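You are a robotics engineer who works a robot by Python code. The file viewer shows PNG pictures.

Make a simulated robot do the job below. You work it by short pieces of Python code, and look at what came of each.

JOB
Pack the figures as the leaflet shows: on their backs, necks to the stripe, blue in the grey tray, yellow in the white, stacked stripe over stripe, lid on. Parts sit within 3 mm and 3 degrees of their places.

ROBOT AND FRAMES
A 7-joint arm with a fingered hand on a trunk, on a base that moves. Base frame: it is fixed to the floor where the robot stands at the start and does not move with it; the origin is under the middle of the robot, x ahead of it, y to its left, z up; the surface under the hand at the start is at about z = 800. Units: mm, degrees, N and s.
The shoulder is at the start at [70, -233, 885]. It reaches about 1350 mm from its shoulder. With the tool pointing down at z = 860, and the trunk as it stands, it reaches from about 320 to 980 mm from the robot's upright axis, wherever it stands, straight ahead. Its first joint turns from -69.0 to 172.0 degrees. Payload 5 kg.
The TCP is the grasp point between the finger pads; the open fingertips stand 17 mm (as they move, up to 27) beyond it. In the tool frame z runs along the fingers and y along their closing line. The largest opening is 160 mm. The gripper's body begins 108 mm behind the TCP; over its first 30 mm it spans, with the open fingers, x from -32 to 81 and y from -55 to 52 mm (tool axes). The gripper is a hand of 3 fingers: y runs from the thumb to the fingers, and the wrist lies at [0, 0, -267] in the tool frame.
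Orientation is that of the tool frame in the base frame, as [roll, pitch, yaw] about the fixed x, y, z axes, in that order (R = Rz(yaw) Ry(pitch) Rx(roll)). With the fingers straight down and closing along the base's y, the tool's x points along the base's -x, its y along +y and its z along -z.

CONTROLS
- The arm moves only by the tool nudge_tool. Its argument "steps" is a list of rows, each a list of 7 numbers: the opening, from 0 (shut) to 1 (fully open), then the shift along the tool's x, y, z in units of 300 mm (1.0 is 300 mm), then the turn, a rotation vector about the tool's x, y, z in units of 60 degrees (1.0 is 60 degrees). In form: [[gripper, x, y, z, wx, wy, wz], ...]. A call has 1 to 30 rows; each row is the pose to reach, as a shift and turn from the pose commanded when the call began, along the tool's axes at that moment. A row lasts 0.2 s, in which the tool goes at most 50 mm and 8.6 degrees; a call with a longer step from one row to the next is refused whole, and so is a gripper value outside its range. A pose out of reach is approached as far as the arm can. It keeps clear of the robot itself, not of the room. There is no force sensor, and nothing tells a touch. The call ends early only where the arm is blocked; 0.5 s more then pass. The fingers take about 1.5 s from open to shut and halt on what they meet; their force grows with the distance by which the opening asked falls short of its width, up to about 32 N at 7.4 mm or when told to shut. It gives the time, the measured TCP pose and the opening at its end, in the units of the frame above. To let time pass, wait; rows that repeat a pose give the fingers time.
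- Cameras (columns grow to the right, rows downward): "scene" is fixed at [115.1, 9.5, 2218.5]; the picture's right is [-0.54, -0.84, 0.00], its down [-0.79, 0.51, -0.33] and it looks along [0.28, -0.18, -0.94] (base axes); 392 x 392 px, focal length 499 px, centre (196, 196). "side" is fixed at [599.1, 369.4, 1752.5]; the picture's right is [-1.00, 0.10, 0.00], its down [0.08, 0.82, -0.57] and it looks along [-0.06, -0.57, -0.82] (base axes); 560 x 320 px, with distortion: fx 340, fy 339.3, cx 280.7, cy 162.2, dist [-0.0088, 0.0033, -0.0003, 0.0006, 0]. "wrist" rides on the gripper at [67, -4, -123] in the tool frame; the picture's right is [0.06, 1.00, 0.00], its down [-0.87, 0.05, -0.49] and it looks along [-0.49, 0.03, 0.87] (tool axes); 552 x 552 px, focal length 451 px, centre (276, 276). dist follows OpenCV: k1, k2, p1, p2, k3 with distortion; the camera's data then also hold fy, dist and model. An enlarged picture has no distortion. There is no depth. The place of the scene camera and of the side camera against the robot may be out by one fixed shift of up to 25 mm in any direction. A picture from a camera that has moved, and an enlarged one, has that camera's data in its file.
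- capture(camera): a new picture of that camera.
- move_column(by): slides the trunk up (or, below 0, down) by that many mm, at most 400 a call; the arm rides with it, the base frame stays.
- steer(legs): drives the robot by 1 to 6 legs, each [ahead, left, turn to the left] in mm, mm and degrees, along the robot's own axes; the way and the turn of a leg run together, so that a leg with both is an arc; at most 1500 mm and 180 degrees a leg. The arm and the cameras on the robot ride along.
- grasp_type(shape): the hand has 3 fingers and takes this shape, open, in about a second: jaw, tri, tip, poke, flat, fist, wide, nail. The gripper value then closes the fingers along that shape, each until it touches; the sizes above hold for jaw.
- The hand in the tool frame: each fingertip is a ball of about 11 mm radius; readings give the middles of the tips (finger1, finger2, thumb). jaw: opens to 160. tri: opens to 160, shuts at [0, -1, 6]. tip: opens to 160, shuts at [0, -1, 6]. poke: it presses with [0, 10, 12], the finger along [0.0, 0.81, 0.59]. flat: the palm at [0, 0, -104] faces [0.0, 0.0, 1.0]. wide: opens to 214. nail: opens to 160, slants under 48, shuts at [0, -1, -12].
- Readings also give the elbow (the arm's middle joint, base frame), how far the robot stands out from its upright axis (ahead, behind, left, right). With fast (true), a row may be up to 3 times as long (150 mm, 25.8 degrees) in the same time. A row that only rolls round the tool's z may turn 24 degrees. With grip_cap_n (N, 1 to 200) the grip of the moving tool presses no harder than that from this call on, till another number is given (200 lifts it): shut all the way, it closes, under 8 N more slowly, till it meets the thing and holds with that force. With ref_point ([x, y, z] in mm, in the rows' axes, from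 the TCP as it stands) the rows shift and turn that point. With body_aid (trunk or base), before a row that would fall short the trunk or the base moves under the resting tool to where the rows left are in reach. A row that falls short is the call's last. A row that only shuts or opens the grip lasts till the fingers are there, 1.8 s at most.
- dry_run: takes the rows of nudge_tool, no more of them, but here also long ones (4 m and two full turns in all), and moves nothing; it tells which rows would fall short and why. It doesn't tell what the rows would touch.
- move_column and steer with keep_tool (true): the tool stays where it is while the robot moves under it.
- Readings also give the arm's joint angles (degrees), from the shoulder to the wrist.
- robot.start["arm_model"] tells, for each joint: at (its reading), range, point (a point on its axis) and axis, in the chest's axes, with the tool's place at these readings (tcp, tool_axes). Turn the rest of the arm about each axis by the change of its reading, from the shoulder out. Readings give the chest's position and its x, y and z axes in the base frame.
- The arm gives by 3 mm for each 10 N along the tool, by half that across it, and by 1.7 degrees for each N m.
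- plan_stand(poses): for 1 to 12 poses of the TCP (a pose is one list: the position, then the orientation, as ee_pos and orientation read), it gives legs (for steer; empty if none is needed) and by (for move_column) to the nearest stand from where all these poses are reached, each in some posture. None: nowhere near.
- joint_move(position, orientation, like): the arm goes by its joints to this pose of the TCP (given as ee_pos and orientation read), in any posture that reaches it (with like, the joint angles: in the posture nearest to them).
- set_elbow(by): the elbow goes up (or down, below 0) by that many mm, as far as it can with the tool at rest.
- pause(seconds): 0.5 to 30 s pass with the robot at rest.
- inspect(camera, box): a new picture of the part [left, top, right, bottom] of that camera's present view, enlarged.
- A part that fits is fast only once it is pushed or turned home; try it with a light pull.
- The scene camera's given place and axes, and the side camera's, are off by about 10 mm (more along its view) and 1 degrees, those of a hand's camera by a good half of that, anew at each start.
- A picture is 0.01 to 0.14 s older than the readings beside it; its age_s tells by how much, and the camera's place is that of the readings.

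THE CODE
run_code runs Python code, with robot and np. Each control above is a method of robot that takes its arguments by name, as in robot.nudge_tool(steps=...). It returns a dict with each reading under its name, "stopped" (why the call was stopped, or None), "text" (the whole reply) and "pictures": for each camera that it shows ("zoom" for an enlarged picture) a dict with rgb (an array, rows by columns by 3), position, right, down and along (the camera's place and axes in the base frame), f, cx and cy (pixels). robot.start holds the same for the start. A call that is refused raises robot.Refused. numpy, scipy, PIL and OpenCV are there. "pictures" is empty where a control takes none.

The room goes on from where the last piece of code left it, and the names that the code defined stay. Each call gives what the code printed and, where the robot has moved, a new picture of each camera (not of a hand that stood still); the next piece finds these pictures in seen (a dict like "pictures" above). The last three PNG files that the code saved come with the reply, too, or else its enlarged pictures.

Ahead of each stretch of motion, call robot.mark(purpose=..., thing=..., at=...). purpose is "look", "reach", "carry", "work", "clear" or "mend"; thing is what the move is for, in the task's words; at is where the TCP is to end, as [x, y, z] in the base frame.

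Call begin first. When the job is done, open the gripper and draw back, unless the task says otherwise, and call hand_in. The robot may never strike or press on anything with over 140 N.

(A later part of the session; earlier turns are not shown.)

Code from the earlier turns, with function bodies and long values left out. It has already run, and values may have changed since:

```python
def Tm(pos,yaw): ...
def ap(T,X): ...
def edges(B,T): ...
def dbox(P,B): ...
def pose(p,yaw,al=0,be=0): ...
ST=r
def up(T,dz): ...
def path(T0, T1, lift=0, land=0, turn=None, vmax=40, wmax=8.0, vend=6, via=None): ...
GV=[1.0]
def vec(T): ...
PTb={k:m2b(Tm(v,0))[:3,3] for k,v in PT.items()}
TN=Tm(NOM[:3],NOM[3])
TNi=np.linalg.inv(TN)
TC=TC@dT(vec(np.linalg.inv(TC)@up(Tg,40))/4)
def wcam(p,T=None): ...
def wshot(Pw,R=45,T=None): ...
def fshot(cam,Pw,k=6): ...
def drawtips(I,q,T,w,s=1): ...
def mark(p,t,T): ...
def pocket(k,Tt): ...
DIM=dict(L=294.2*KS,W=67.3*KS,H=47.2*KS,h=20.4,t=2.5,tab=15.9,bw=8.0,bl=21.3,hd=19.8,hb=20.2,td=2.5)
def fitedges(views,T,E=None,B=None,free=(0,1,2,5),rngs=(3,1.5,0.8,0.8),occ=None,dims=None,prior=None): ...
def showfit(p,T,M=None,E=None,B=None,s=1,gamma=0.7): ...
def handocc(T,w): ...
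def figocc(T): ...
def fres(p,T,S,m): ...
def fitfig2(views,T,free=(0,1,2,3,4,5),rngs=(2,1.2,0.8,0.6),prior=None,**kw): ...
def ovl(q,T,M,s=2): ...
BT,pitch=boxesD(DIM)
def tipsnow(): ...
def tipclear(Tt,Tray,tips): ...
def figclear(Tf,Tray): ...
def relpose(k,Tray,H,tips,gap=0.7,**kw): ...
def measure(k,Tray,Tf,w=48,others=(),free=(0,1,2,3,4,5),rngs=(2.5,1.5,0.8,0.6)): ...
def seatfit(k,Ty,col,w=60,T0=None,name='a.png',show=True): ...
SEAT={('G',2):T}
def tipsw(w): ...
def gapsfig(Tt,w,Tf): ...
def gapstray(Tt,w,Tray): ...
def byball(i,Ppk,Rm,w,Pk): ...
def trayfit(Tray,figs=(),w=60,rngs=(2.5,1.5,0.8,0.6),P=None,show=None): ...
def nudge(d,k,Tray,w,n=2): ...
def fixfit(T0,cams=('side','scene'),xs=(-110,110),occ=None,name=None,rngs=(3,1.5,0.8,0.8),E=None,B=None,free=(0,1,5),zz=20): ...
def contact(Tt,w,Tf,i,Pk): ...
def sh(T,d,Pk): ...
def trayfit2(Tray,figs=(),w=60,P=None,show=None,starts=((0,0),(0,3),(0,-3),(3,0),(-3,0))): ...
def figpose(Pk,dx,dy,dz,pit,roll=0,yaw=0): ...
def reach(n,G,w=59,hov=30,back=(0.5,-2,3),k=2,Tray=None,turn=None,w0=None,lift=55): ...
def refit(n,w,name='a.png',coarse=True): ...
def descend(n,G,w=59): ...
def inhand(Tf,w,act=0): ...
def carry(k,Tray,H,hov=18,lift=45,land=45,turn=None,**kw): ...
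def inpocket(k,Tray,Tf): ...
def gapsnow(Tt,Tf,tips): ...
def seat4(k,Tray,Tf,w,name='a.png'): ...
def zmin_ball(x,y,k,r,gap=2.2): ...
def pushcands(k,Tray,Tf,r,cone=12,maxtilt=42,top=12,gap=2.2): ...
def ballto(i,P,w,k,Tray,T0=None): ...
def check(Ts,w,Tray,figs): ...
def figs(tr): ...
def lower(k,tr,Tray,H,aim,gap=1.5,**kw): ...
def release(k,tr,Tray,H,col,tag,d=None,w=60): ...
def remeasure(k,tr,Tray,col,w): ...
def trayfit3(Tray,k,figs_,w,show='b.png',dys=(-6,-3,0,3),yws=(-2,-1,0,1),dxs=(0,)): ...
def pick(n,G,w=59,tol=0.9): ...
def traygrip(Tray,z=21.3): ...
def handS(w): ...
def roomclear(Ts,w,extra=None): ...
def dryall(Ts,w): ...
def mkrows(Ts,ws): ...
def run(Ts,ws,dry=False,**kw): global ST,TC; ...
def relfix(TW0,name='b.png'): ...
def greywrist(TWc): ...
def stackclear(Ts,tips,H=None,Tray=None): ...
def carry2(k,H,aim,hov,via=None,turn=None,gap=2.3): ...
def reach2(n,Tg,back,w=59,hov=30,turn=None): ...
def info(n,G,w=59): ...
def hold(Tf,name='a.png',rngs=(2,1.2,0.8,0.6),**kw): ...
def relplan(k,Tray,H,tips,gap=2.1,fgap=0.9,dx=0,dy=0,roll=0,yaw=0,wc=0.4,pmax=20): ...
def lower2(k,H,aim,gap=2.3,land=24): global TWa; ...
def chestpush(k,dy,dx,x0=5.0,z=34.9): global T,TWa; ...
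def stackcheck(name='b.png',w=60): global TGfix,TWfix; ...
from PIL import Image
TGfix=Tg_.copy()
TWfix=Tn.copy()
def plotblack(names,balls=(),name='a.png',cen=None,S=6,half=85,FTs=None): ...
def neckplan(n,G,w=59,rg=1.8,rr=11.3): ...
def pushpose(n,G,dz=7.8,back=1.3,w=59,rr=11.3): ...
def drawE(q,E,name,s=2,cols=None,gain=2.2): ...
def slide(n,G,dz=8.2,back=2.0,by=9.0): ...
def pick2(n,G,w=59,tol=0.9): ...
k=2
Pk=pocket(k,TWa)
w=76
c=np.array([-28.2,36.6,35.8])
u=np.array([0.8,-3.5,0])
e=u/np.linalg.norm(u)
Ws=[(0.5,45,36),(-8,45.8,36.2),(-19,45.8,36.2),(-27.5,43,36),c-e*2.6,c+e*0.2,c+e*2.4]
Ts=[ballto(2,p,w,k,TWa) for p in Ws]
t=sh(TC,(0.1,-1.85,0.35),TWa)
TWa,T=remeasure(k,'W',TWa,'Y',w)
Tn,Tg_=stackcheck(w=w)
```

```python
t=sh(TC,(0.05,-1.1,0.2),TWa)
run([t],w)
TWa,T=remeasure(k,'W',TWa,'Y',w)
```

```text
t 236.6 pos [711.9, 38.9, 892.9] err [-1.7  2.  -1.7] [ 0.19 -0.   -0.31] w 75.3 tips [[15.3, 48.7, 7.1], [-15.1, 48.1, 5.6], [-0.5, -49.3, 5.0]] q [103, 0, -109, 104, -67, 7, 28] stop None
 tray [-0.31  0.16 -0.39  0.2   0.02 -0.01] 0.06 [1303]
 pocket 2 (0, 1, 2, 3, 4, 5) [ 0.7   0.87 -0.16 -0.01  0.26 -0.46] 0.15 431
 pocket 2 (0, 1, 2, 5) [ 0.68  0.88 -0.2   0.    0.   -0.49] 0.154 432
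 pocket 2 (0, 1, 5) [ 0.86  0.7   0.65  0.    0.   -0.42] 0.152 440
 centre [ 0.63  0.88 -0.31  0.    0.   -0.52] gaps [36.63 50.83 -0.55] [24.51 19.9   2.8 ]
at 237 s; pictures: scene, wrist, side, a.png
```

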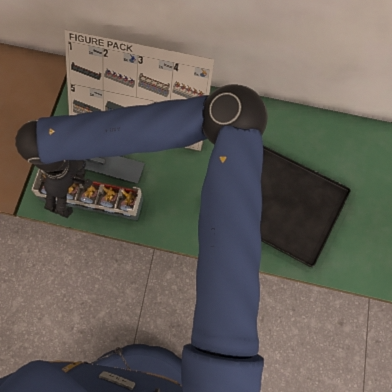

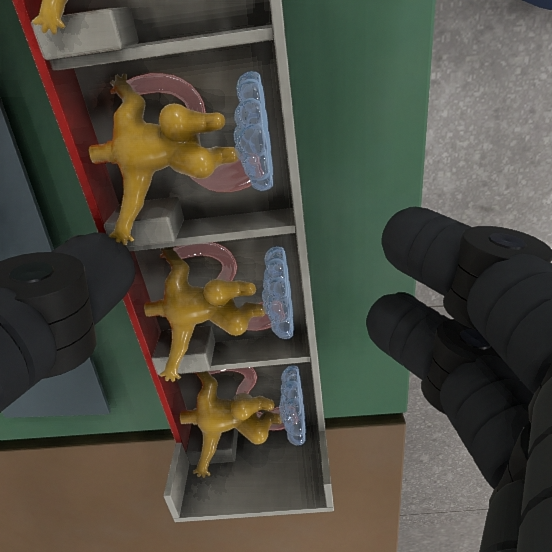

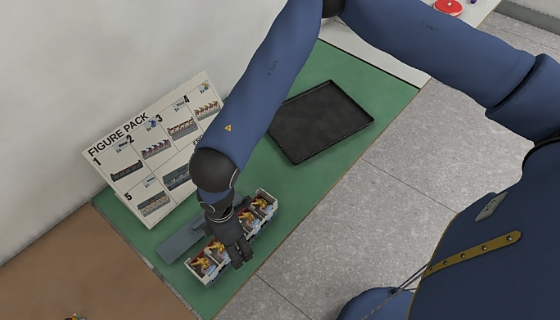

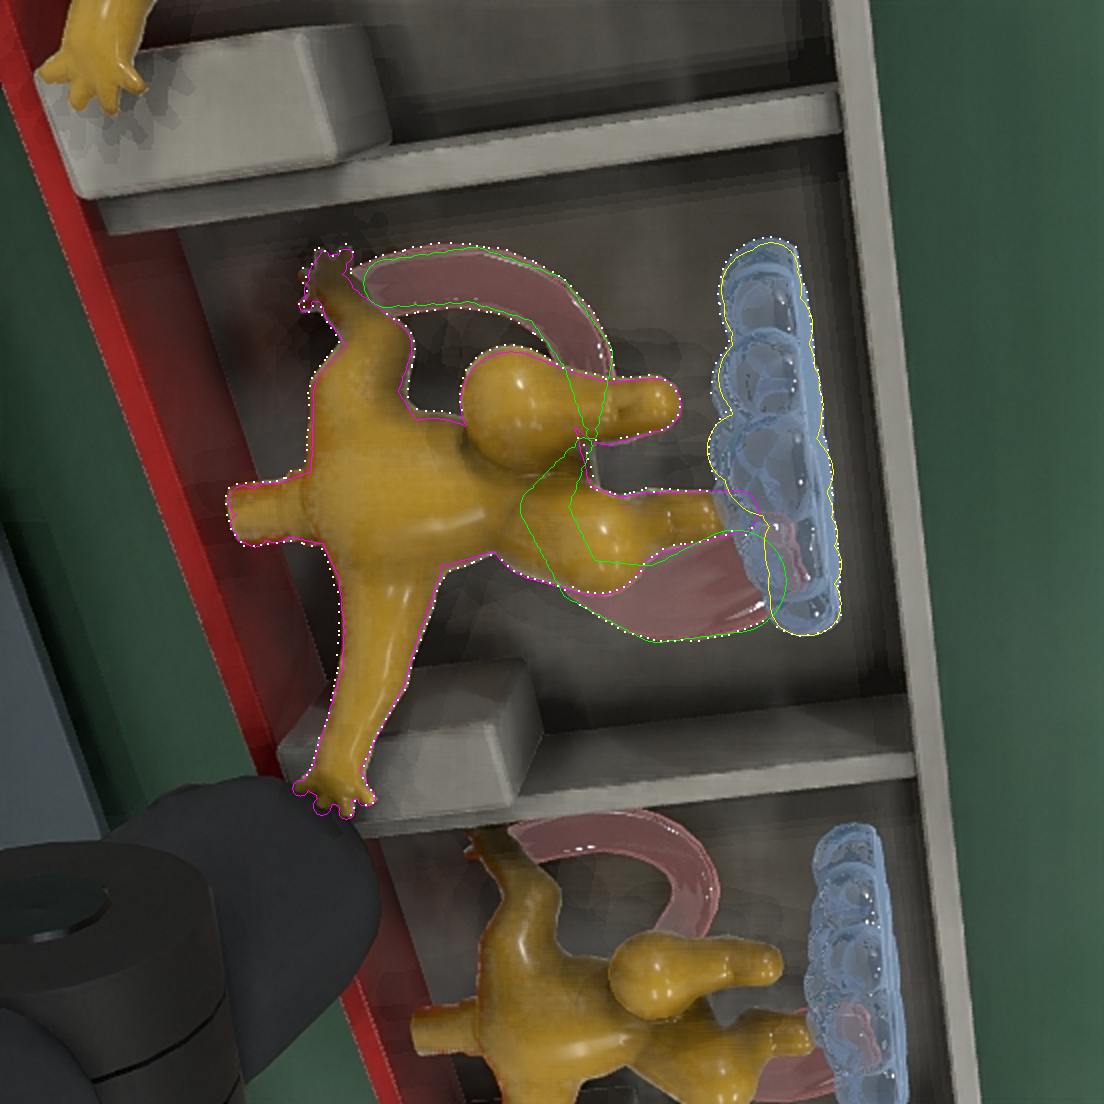

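```python
z=robot.inspect(camera='side',box=[125,165,225,235])['pictures']['zoom']; Image.fromarray(z['rgb']).resize((z['rgb'].shape[1]*2,z['rgb'].shape[0]*2),Image.LANCZOS).save('a.png'); print(z['rgb'].shape)
z=robot.inspect(camera='side',box=[150,200,250,270])['pictures']['zoom']; Image.fromarray(z['rgb']).resize((z['rgb'].shape[1]*2,z['rgb'].shape[0]*2),Image.LANCZOS).save('b.png')
print({k_:np.round(v,1) for k_,v in PTb.items() if k_.startswith('L') or k_.startswith('H')})
print(TWfix.round(3),TWa.round(3),DIM)
```

```text
(318, 560, 3)
{'L1': array([937.9,  -2.6, 809.6]), 'L2': array([894.7,  48.9, 809.6]), 'L3': array([ 670.6, -139.7,  809.8]), 'L4': array([ 714.1, -191.2,  809.8])}
[[ -0.71   0.7   -0.01 699.63]
 [ -0.7   -0.71   0.    -0.03]
 [ -0.     0.01   1.   853.23]
 [  0.     0.     0.     1.  ]] [[ -0.72   0.7    0.01 699.  ]
 [ -0.7   -0.72  -0.01  -0.11]
 [ -0.    -0.01   1.   854.03]
 [  0.     0.     0.     1.  ]] {'L': 293.3, 'W': 68.0, 'H': 46.5, 'h': 20.5, 't': 3.0, 'tab': 15.9, 'bw': 9.4, 'bl': 22.0, 'hd': 18.6, 'hb': 21.3, 'td': 3.0}
at 237 s; pictures: a.png, b.png
```

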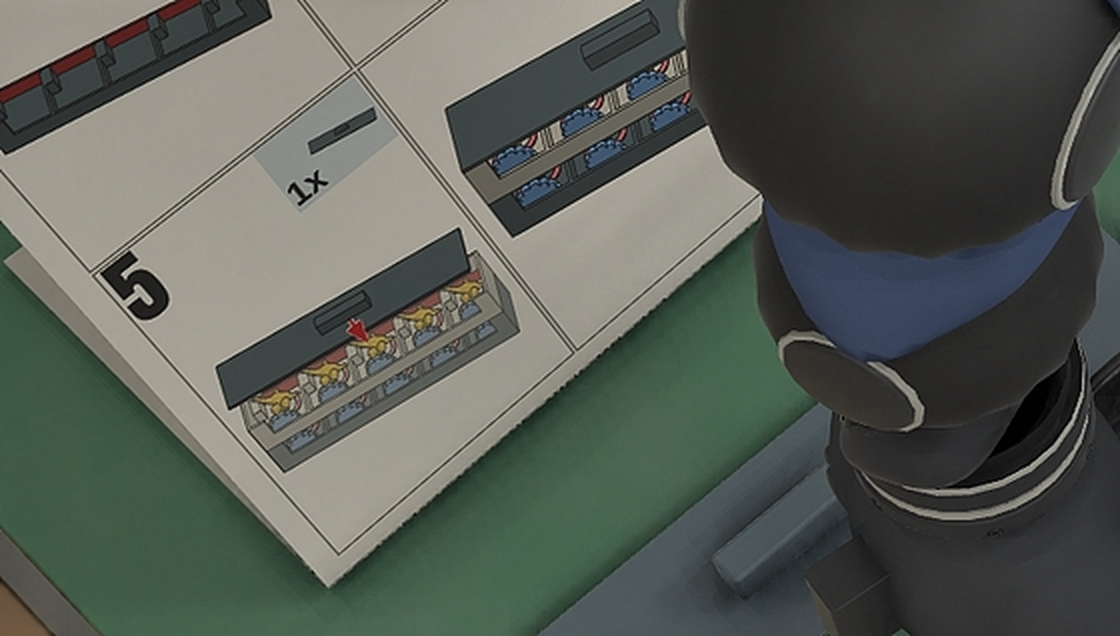

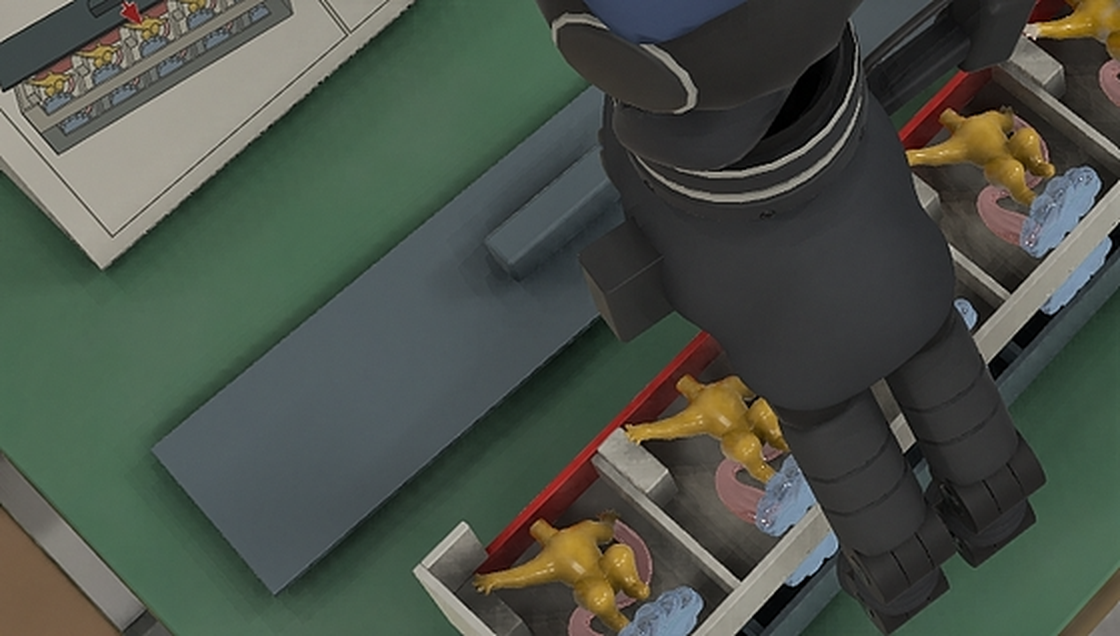

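```python
TGfix=Tg_.copy() if False else TGfix
Lc=np.mean([PTb[f'L{i}'] for i in (1,2,3,4)],0); ax=(PTb['L3']+PTb['L4']-PTb['L1']-PTb['L2']); yl=np.degrees(np.arctan2(ax[1],ax[0]))
TL=Tm([Lc[0],Lc[1],Lc[2]-3],yl); print(Lc,yl,np.linalg.norm(ax)/2)
LD=dict(L=293.3,W=68.,t=3.,hl=54.,hw=12.,hh=14.,hx=0.,hy=0.)
def lidB(D): return np.array([[-D['L']/2,D['L']/2,-D['W']/2,D['W']/2,0,D['t']],[D['hx']-D['hl']/2,D['hx']+D['hl']/2,D['hy']-D['hw']/2,D['hy']+D['hw']/2,D['t'],D['t']+D['hh']]])
def lidE(D,handle=True,bottom=True):
    B=lidB(D); E=[e for e in edges(B[:1],np.eye(4)) if e[0,2]==e[1,2] and (bottom or e[0,2]>0)]
    if handle: E+=list(edges(B[1:],np.eye(4)))
    return np.array(E)
def stackocc(Tw):
    return np.array([[*ap(Tw,[x,y,z]),16] for x in np.arange(-135,136,15) for y in (-22,0,22) for z in (-30,-10,10,32)])
hS=handS(w); hocc=np.vstack([np.c_[ap(TC,hS[:,:3]),hS[:,3]],stackocc(TWfix)])
TL=fixfit(TL,name='a.png',free=(0,1,2,5),occ=hocc,xs=(-115,115),zz=0,rngs=(2.2,1.3,0.8,0.8),E=lidE(LD,False,False),B=lidB(LD))
print(vec(np.linalg.inv(TWfix)@TL))
v=fshot('side',ap(TL,[0,0,10])); showfit(v,TL,E=lidE(LD),B=lidB(LD),s=2.2).save('b.png')
```

```text
[804.32 -71.14 809.69] -139.90270613391547 292.77293445510537
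 fixed [ 0.11 -0.23  0.1   0.03] 0.08 [148, 18, 8, 138]
[-24.91 123.51 -47.28  -0.38  -0.04  -4.29]
at 237 s; pictures: a.png, b.png
```

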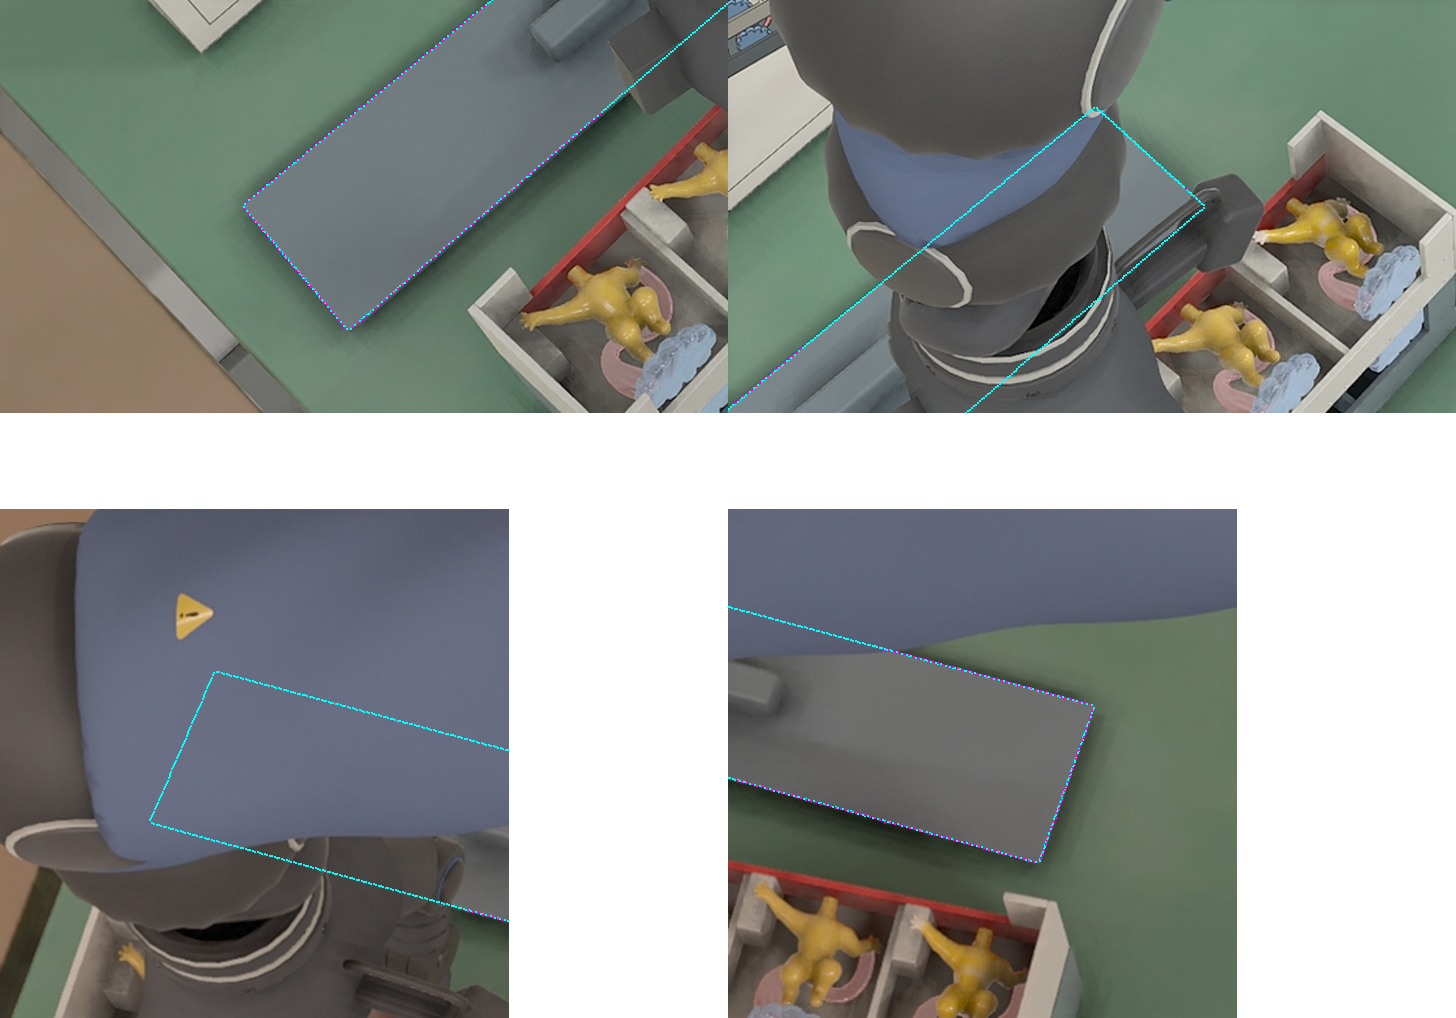

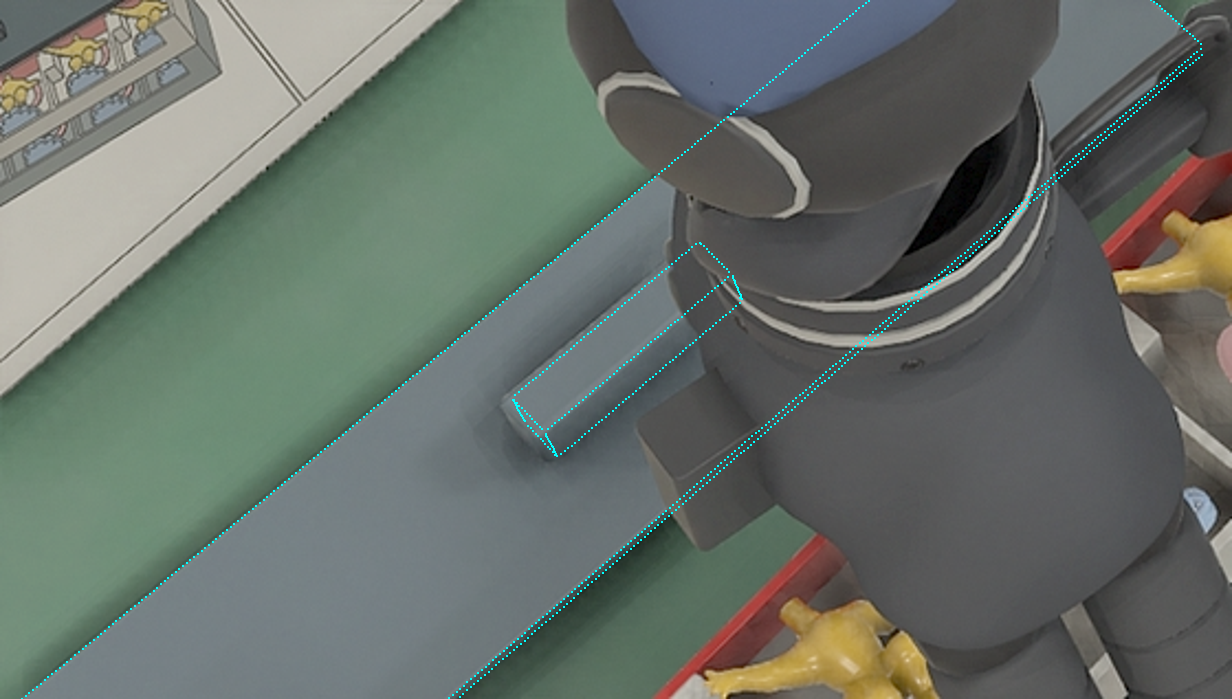

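```python
def handstack(Ts,ws,Tray=None):
    Tray=TWa if Tray is None else Tray; B2=np.vstack([BT,BT-np.array([0,0,0,0,46,46]),[[-140,140,-31,31,0,39]]]); out=[]; P=[TC]+list(Ts); W=[GV[0]]+list(ws)
    for i in range(1,len(P)):
        g=[]
        for u in (0.33,0.66,1):
            t=P[i].copy(); t[:3,3]=P[i-1][:3,3]*(1-u)+P[i][:3,3]*u
            for w_ in (W[i],W[max(i-2,0)]):
                S=handS(w_); g.append((dbox(ap(np.linalg.inv(Tray)@t,S[:,:3]),B2)-S[:,3]).min())
        out.append(min(g))
    return np.round(out,1)
wl=34; TLa=TL.copy(); TLa[2,3]+=0.6
Tgl=TLa@pose([0,0,21.5],180); Th=up(Tgl,26)
T1=sh(TC,(-1.2,2.8,2.5),TWa)
Ts=[T1]+path(T1,Th,lift=34,land=T1[2,3]+30-Th[2,3],vend=6,vmax=34)
ws=[76,76,76,76]+[max(wl,76-14*i) for i in range(1,len(Ts)-3)]
print([ap(np.linalg.inv(TWa),t[:3,3]).round().tolist() for t in Ts]); print(ws); print(handstack(Ts,ws)); roomclear(Ts+[Tgl],50)
print([min(gapsfig(t,w_,f).min() for f in figs('W')).round(1) for t,w_ in zip(Ts,ws)])
run(Ts+[Tgl],ws+[wl],dry=True)
```

```text
[[-38.0, -14.0, 43.0], [-38.0, -14.0, 54.0], [-37.0, -7.0, 73.0], [-34.0, 24.0, 76.0], [-32.0, 56.0, 75.0], [-29.0, 88.0, 75.0], [-26.0, 118.0, 69.0], [-26.0, 124.0, 43.0], [-26.0, 124.0, 22.0], [-26.0, 124.0, 8.0], [-26.0, 124.0, 2.0]]
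[76, 76, 76, 76, 62, 48, 34, 34, 34, 34, 34]
[-9.5 -6.6  6.3 18.8 18.6 18.4 25.3 29.6 27.3 24.4 24.1]
leaflet 58 wall 263 rows 12
[np.float64(3.2), np.float64(10.4), np.float64(30.2), np.float64(26.7), np.float64(26.5), np.float64(34.3), np.float64(59.8), np.float64(51.0), np.float64(46.8), np.float64(47.0), np.float64(47.4)]
12 rows: every row is in reach
at 237 s; pictures: scene, wrist, side
```

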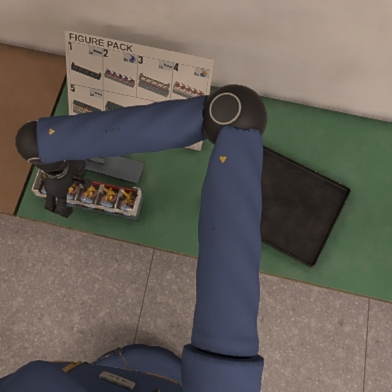

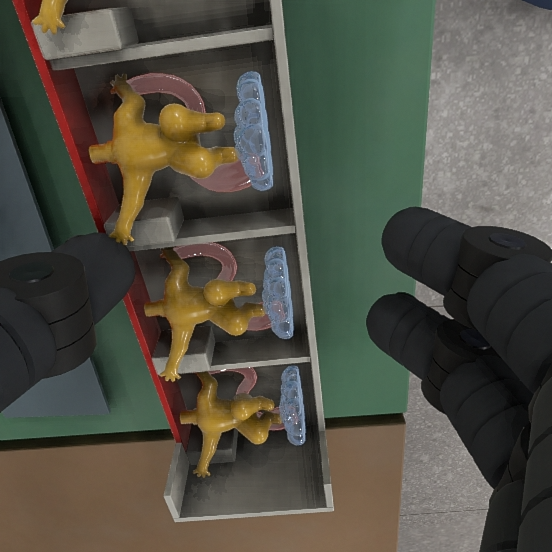

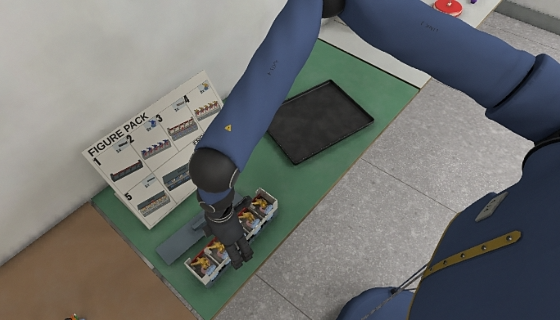

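```python
mark('reach','lid',Tgl); run(Ts,ws,grip_cap_n=9)
qf=wcam(robot.capture(camera='wrist')['pictures']['wrist']); q=wshot(ap(TLa,[0,0,10]),50)
occ=handocc(TC,wl)
Ty,x,e,M=fitedges([qf],TLa,E=lidE(LD,False,False),B=lidB(LD),occ=occ,rngs=(3,1.5,0.8,0.6),free=(0,1,2,5)); print(x,e,len(M[0][0]))
showfit(qf,Ty,M[0],E=lidE(LD),B=lidB(LD),s=2).save('a.png'); showfit(q,Ty,E=lidE(LD),B=lidB(LD),s=2).save('b.png')
```

```text
t 239.3 pos [802.3, -68.3, 851.9] err [-1.8  2.7 -3. ] [-0.1   0.   -0.08] w 35.7 tips [[15.1, 25.7, 5.8], [-15.6, 27.7, 4.4], [-0.4, -27.3, 4.2]] q [102, -2, -116, 85, -65, 14, 5] stop None
[-0.87  0.75  1.47 -0.01] 0.046912639754512174 189
at 239 s; pictures: scene, wrist, side, a.png, b.png
```

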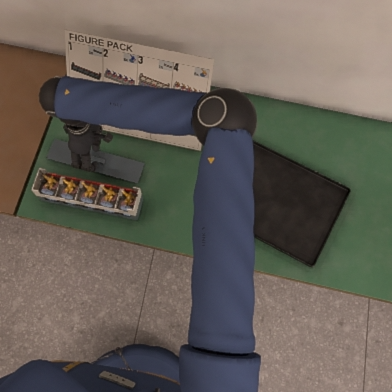

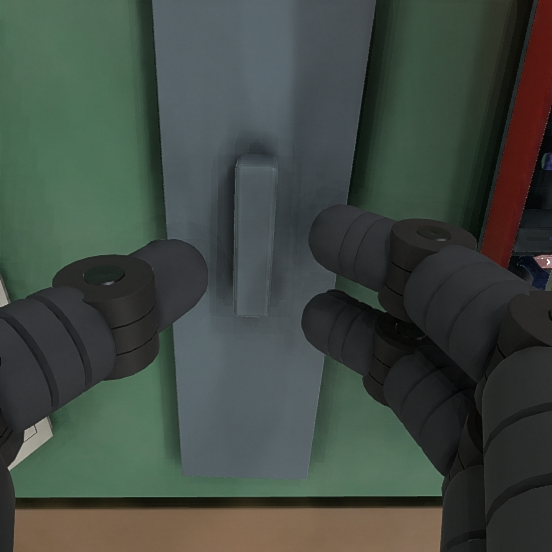

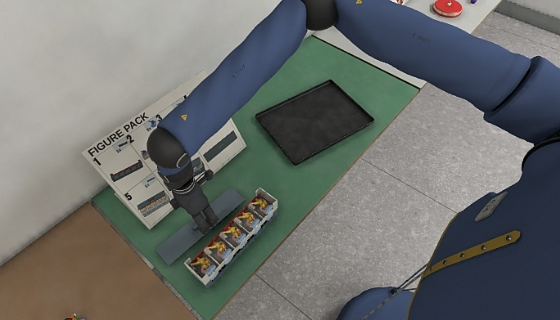

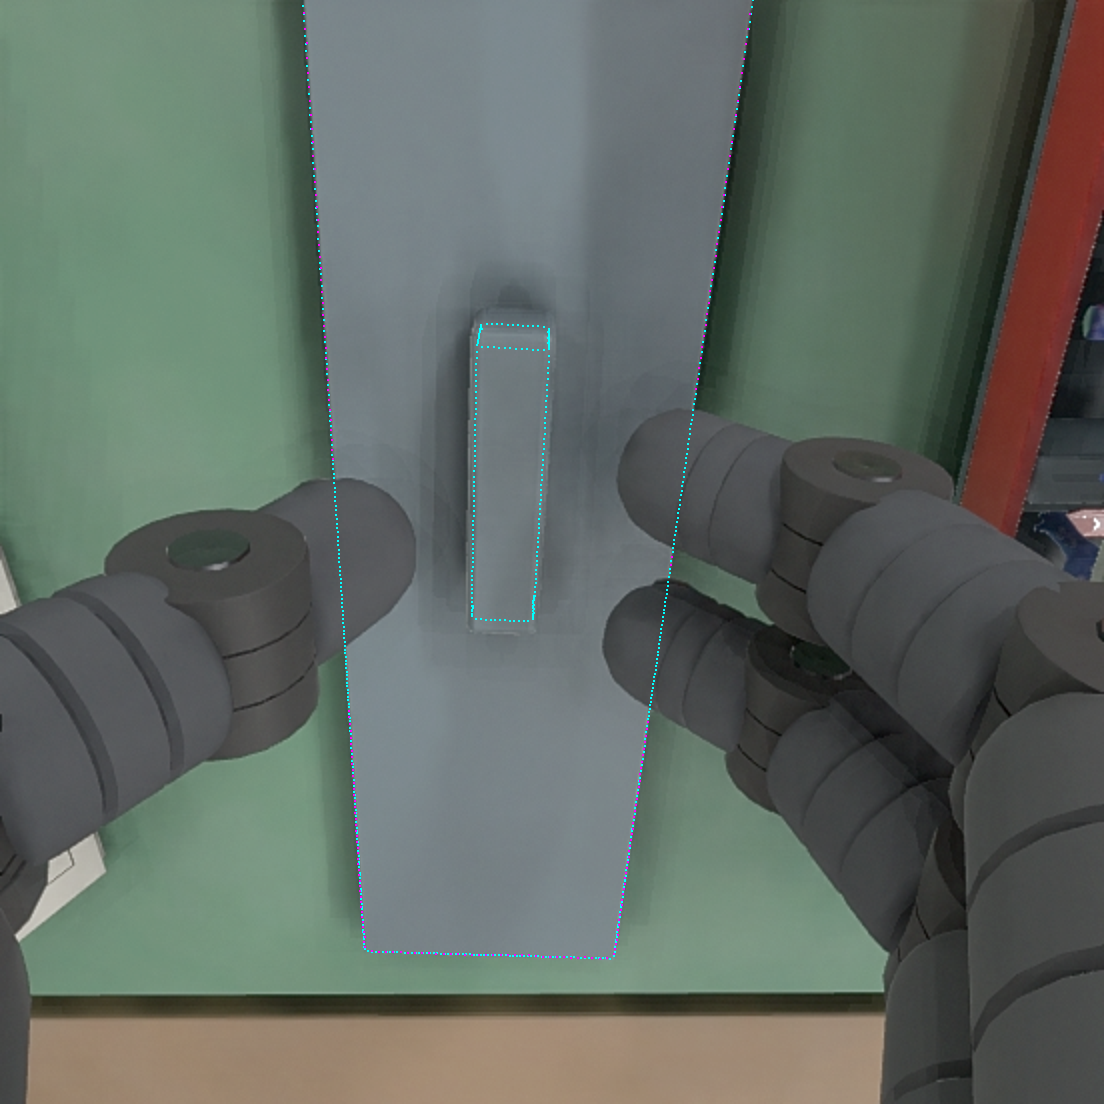

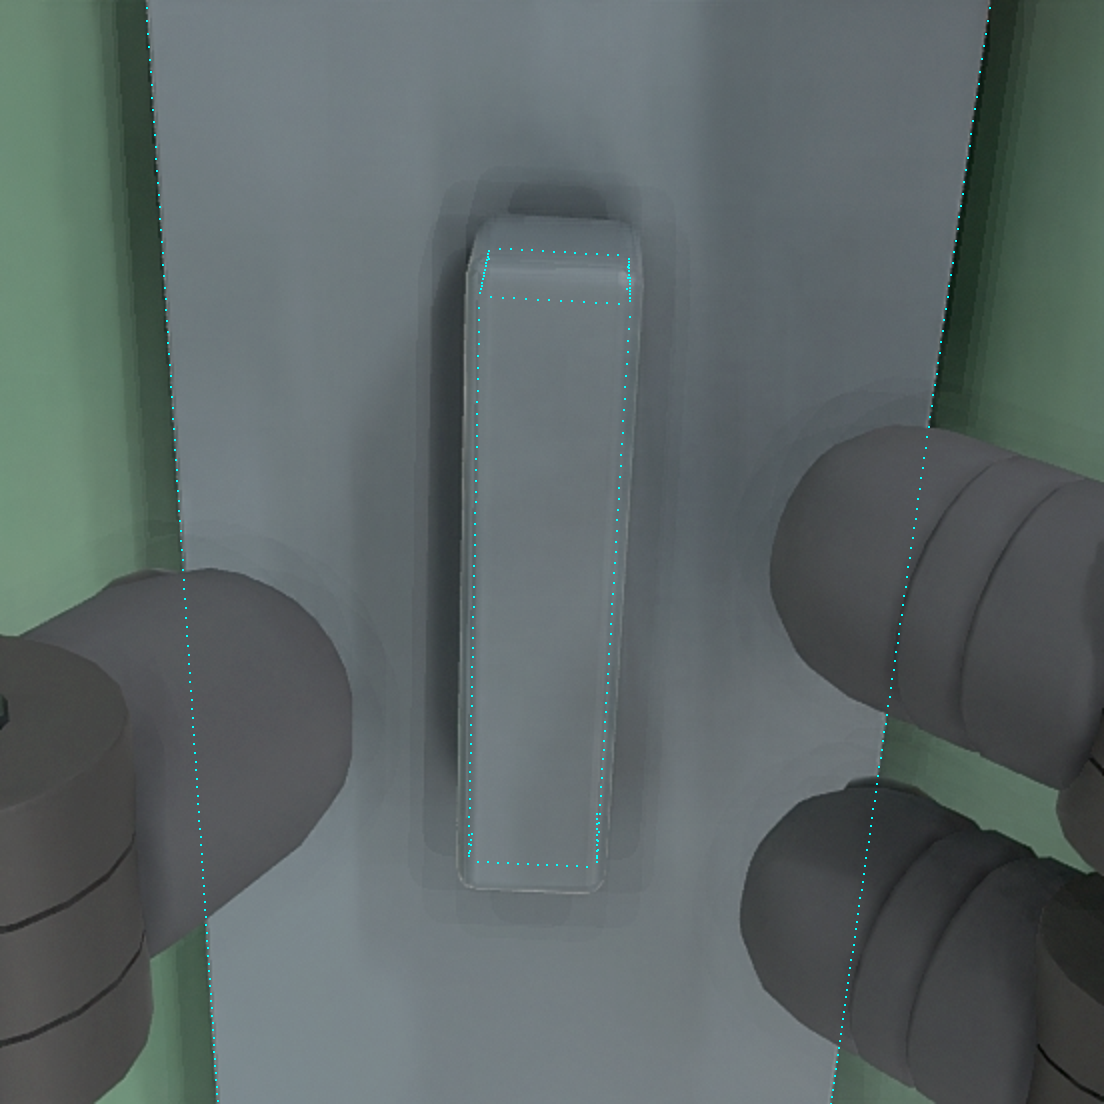

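```python
LD.update(hl=60.,hw=14.,hh=14.); TLa=Ty.copy()
Tn,Tg_=stackcheck(name=None,w=wl); TWfix,TGfix=Tn,Tg_
ims=[]; C=Tm([3,-4,17.5],0)
for k in range(5):
    T0=pocket(k,TWfix)@Tm([0.4,0.8,0],0)@TN
    vs=[fshot(c,ap(T0,[0,-3,13])) for c in ('side','scene')]
    for fr in ((0,1,2,5),(0,1,2,3,4,5)):
        T2,x,e,M=fitfig2(vs,T0,free=fr,B=BT,TB=TWfix,rngs=(2,1.5,1,0.8))
        print(k,fr,vec(np.linalg.inv(pocket(k,TWfix)@C)@T2@TNi@C),round(e,2),[len(m['idx']) for m in M],' wrist:',SEAT[('W',k)][[0,1,5]])
v=robot.inspect(camera='scene',box=[28,160,148,224])['pictures']['zoom']; im=Image.fromarray(v['rgb']); im.resize((im.width*3,im.height*3),Image.LANCZOS).save('a.png'); print(im.size)
v=robot.inspect(camera='side',box=[140,180,320,290])['pictures']['zoom']; im=Image.fromarray(v['rgb']); im.resize((im.width*2,im.height*2),Image.LANCZOS).save('b.png')
```

```text
fixed [-0.03 -0.06 -0.03 -0.04  0.05  0.01] 0.08 [570, 587, 579, 560]
 fixed [0.12 0.01 0.02] 0.15 [324, 198, 238, 286]
 white on old grey [-0.27 -0.94 46.04  0.35  0.08  0.07] grey moved [0.12 0.01 0.   0.   0.   0.02] white on grey [-0.38 -0.94 46.04  0.35  0.08  0.06]
0 (0, 1, 2, 5) [ 1.02  1.1   0.96  0.   -0.    0.61] 0.18 [416, 458]  wrist: [ 0.4   1.43 -0.21]
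0 (0, 1, 2, 3, 4, 5) [ 1.03  1.11  0.95 -0.36  0.3   0.66] 0.19 [417, 452]  wrist: [ 0.4   1.43 -0.21]
1 (0, 1, 2, 5) [ 1.39  0.23  0.92  0.   -0.    0.27] 0.2 [397, 435]  wrist: [ 0.98  0.45 -0.53]
1 (0, 1, 2, 3, 4, 5) [ 1.4   0.18  0.98 -0.33  0.66  0.39] 0.19 [401, 436]  wrist: [ 0.98  0.45 -0.53]
2 (0, 1, 2, 5) [0.86 0.27 0.82 0.   0.   0.04] 0.2 [388, 441]  wrist: [ 0.63  0.88 -0.52]
2 (0, 1, 2, 3, 4, 5) [ 0.87  0.27  0.86 -0.31  0.35  0.08] 0.2 [386, 435]  wrist: [ 0.63  0.88 -0.52]
3 (0, 1, 2, 5) [0.56 0.47 0.96 0.   0.   0.03] 0.2 [373, 445]  wrist: [-0.65  1.06 -1.06]
3 (0, 1, 2, 3, 4, 5) [ 0.57  0.46  0.91 -0.31  0.62  0.16] 0.2 [361, 443]  wrist: [-0.65  1.06 -1.06]
4 (0, 1, 2, 5) [ 0.17  0.34  1.16  0.    0.   -0.47] 0.22 [347, 376]  wrist: [-0.2   0.24 -1.11]
4 (0, 1, 2, 3, 4, 5) [ 0.19  0.31  1.13 -0.27  0.66 -0.34] 0.21 [343, 379]  wrist: [-0.2   0.24 -1.11]
(392, 392)
at 239 s; pictures: a.png, b.png
```

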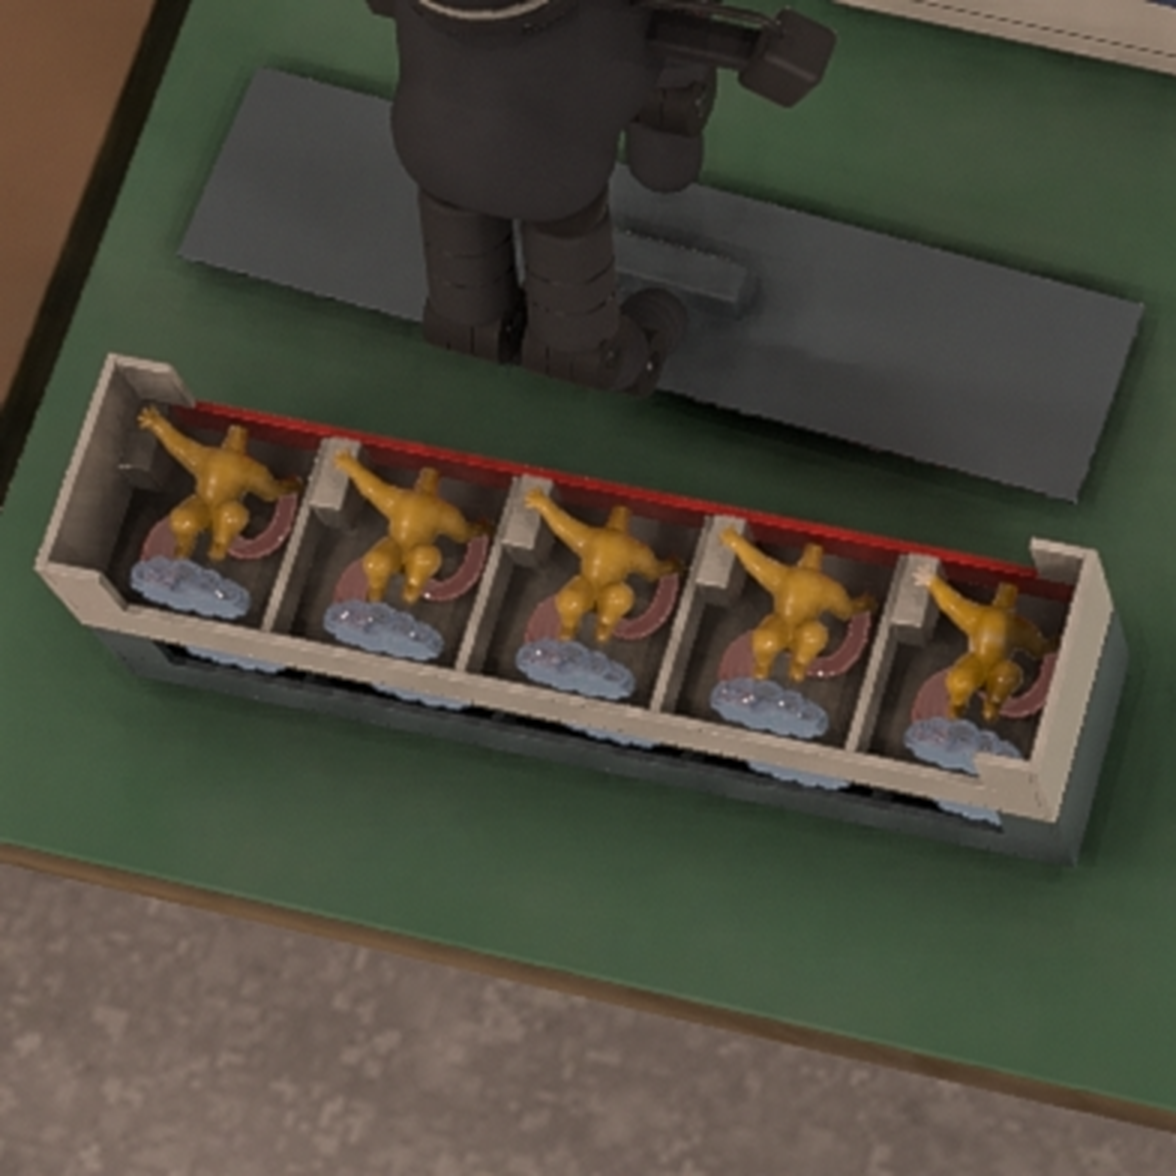

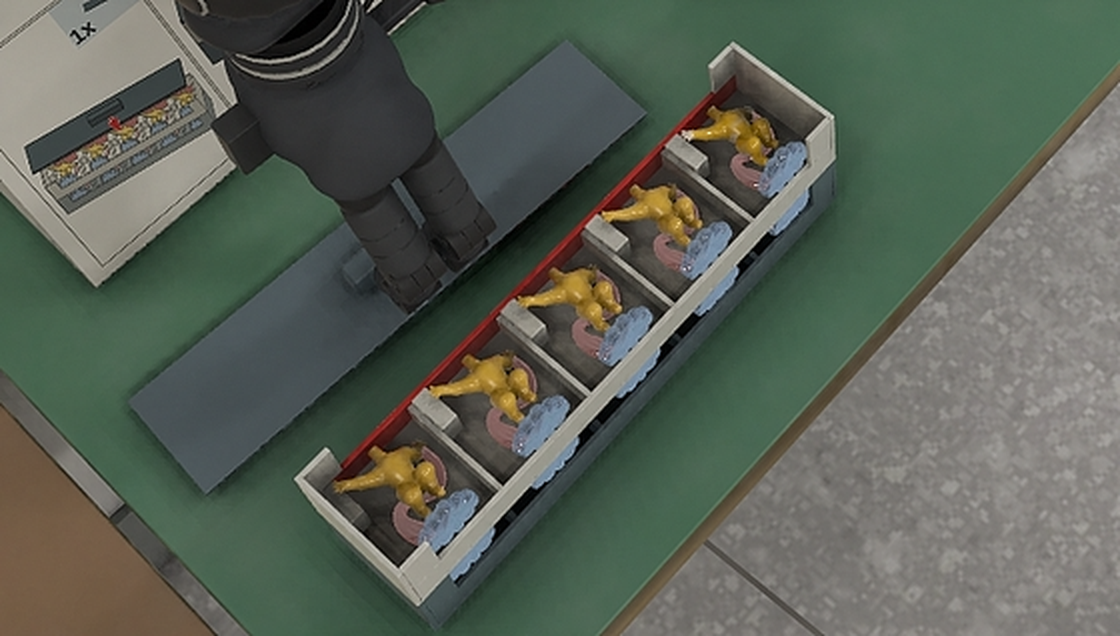

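```python
def lidwrist(T0,w,free=(0,1,2,5),name='a.png',rngs=(2.2,1.3,0.8,0.6),occ2=None):
    qf=wcam(robot.capture(camera='wrist')['pictures']['wrist']); q=wshot(ap(T0,[-135,0,3]),48)
    occ=handocc(TC,w)
    Ty,x,e,M=fitedges([qf,q],T0,E=lidE(LD,False,False),B=lidB(LD),occ=occ,rngs=rngs,free=free,prior=[[3,3,3,.4,.4,1][i] for i in free]); print(' lid',x,round(e,3),[len(m[0]) for m in M],'tips',ap(np.linalg.inv(Ty)@TC,tipsnow()).round(1).tolist())
    if name: drawtips(showfit(qf,Ty,M[0],E=lidE(LD),B=lidB(LD),s=2),qf,TC,w,2).save(name)
    return Ty
TLa=lidwrist(TLa,wl,name=None)
Tgl=TLa@pose([0,0,21.6],180)
run(path(TC,Tgl,land=14,vmax=12,vend=4),wl)
TLa=lidwrist(TLa,wl)
```

```text
lid [ 0.01  0.02  0.09 -0.02] 0.047 [189, 108] tips [[15.9, -27.5, 39.9], [-14.1, -29.5, 39.9], [0.8, 26.8, 40.9]]
t 240.3 pos [803.1, -69.0, 826.9] err [-2.1  2.1 -3.6] [-0.1   0.   -0.11] w 33.2 tips [[13.8, 28.2, 7.3], [-14.9, 28.5, 5.3], [0.2, -28.1, 5.0]] q [100, -2, -117, 84, -64, 12, 5] stop None
 lid [ 0.58  0.62 -0.75 -0.06] 0.047 [189, 130] tips [[14.5, -29.8, 16.4], [-15.5, -30.1, 16.4], [-0.6, 27.8, 17.4]]
at 240 s; pictures: scene, wrist, side, a.png
```

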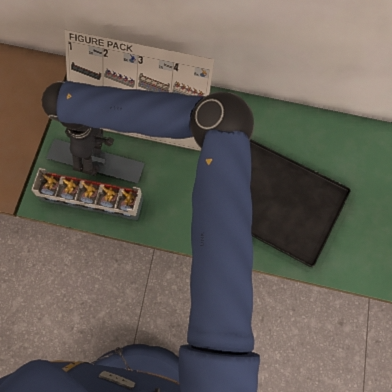

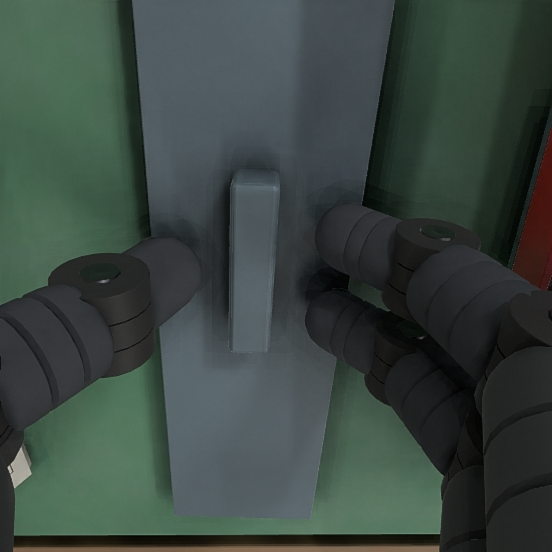

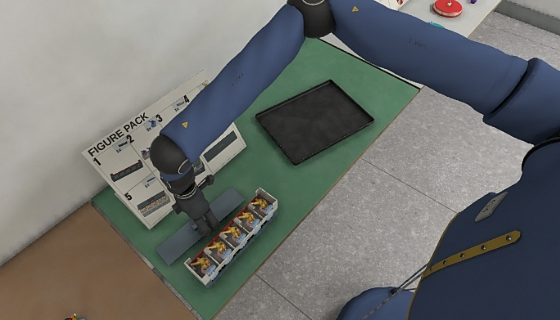

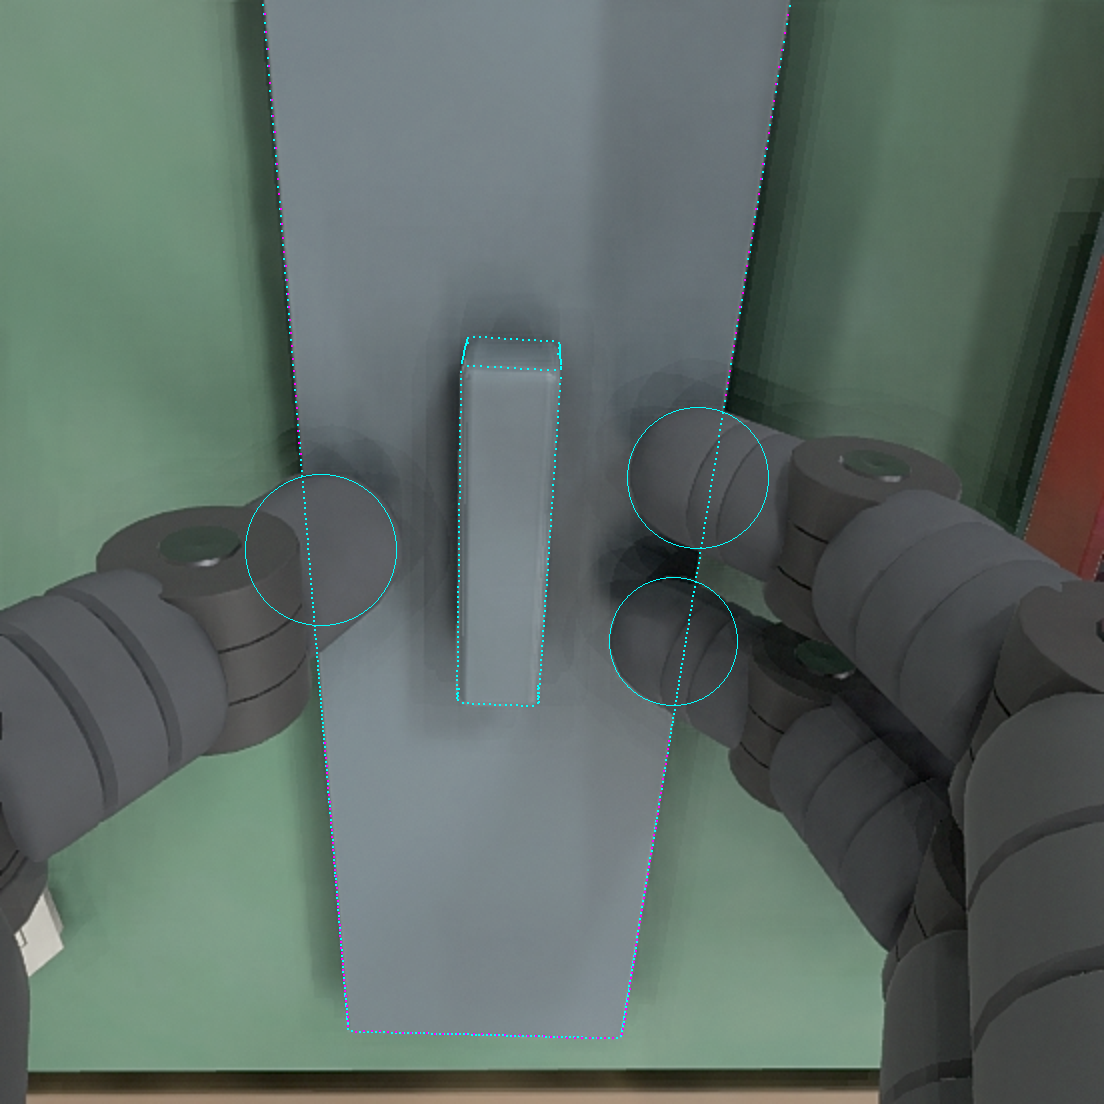

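```python
Tgl=TLa@pose([0,0,21.3],180)
run([Tgl,Tgl.copy(),Tgl.copy()],[30,7,7],grip_cap_n=9)
TLa=lidwrist(TLa,ST['width'],free=(0,1,2,3,4,5))
hS=handS(14); hocc=np.vstack([np.c_[ap(TC,hS[:,:3]),hS[:,3]],stackocc(TWfix)])
TL1=fixfit(TL,name='b.png',free=(0,1,2,3,4,5),occ=hocc,xs=(-115,115),zz=0,rngs=(2.2,1.3,0.8,0.8),E=lidE(LD,False,False),B=lidB(LD))
```

```text
t 242.2 pos [803.3, -68.3, 827.7] err [-1.9  3.6 -1.8] [-0.1   0.   -0.17] w 14.3 tips [[14.2, 15.3, 5.3], [-15.6, 14.9, 6.7], [-0.3, -18.0, 4.8]] q [100, -2, -117, 84, -64, 12, 5] stop None
 lid [ 0.87 -0.14 -0.23 -0.06  0.17 -0.01] 0.03 [150, 85] tips [[14.1, -16.2, 15.6], [-15.9, -15.8, 15.5], [-0.9, 18.4, 16.5]]
 fixed [ 0.1  -0.06  0.33  0.17  0.28  0.18] 0.07 [163, 137, 94, 163]
at 242 s; pictures: scene, wrist, side, a.png, b.png
```

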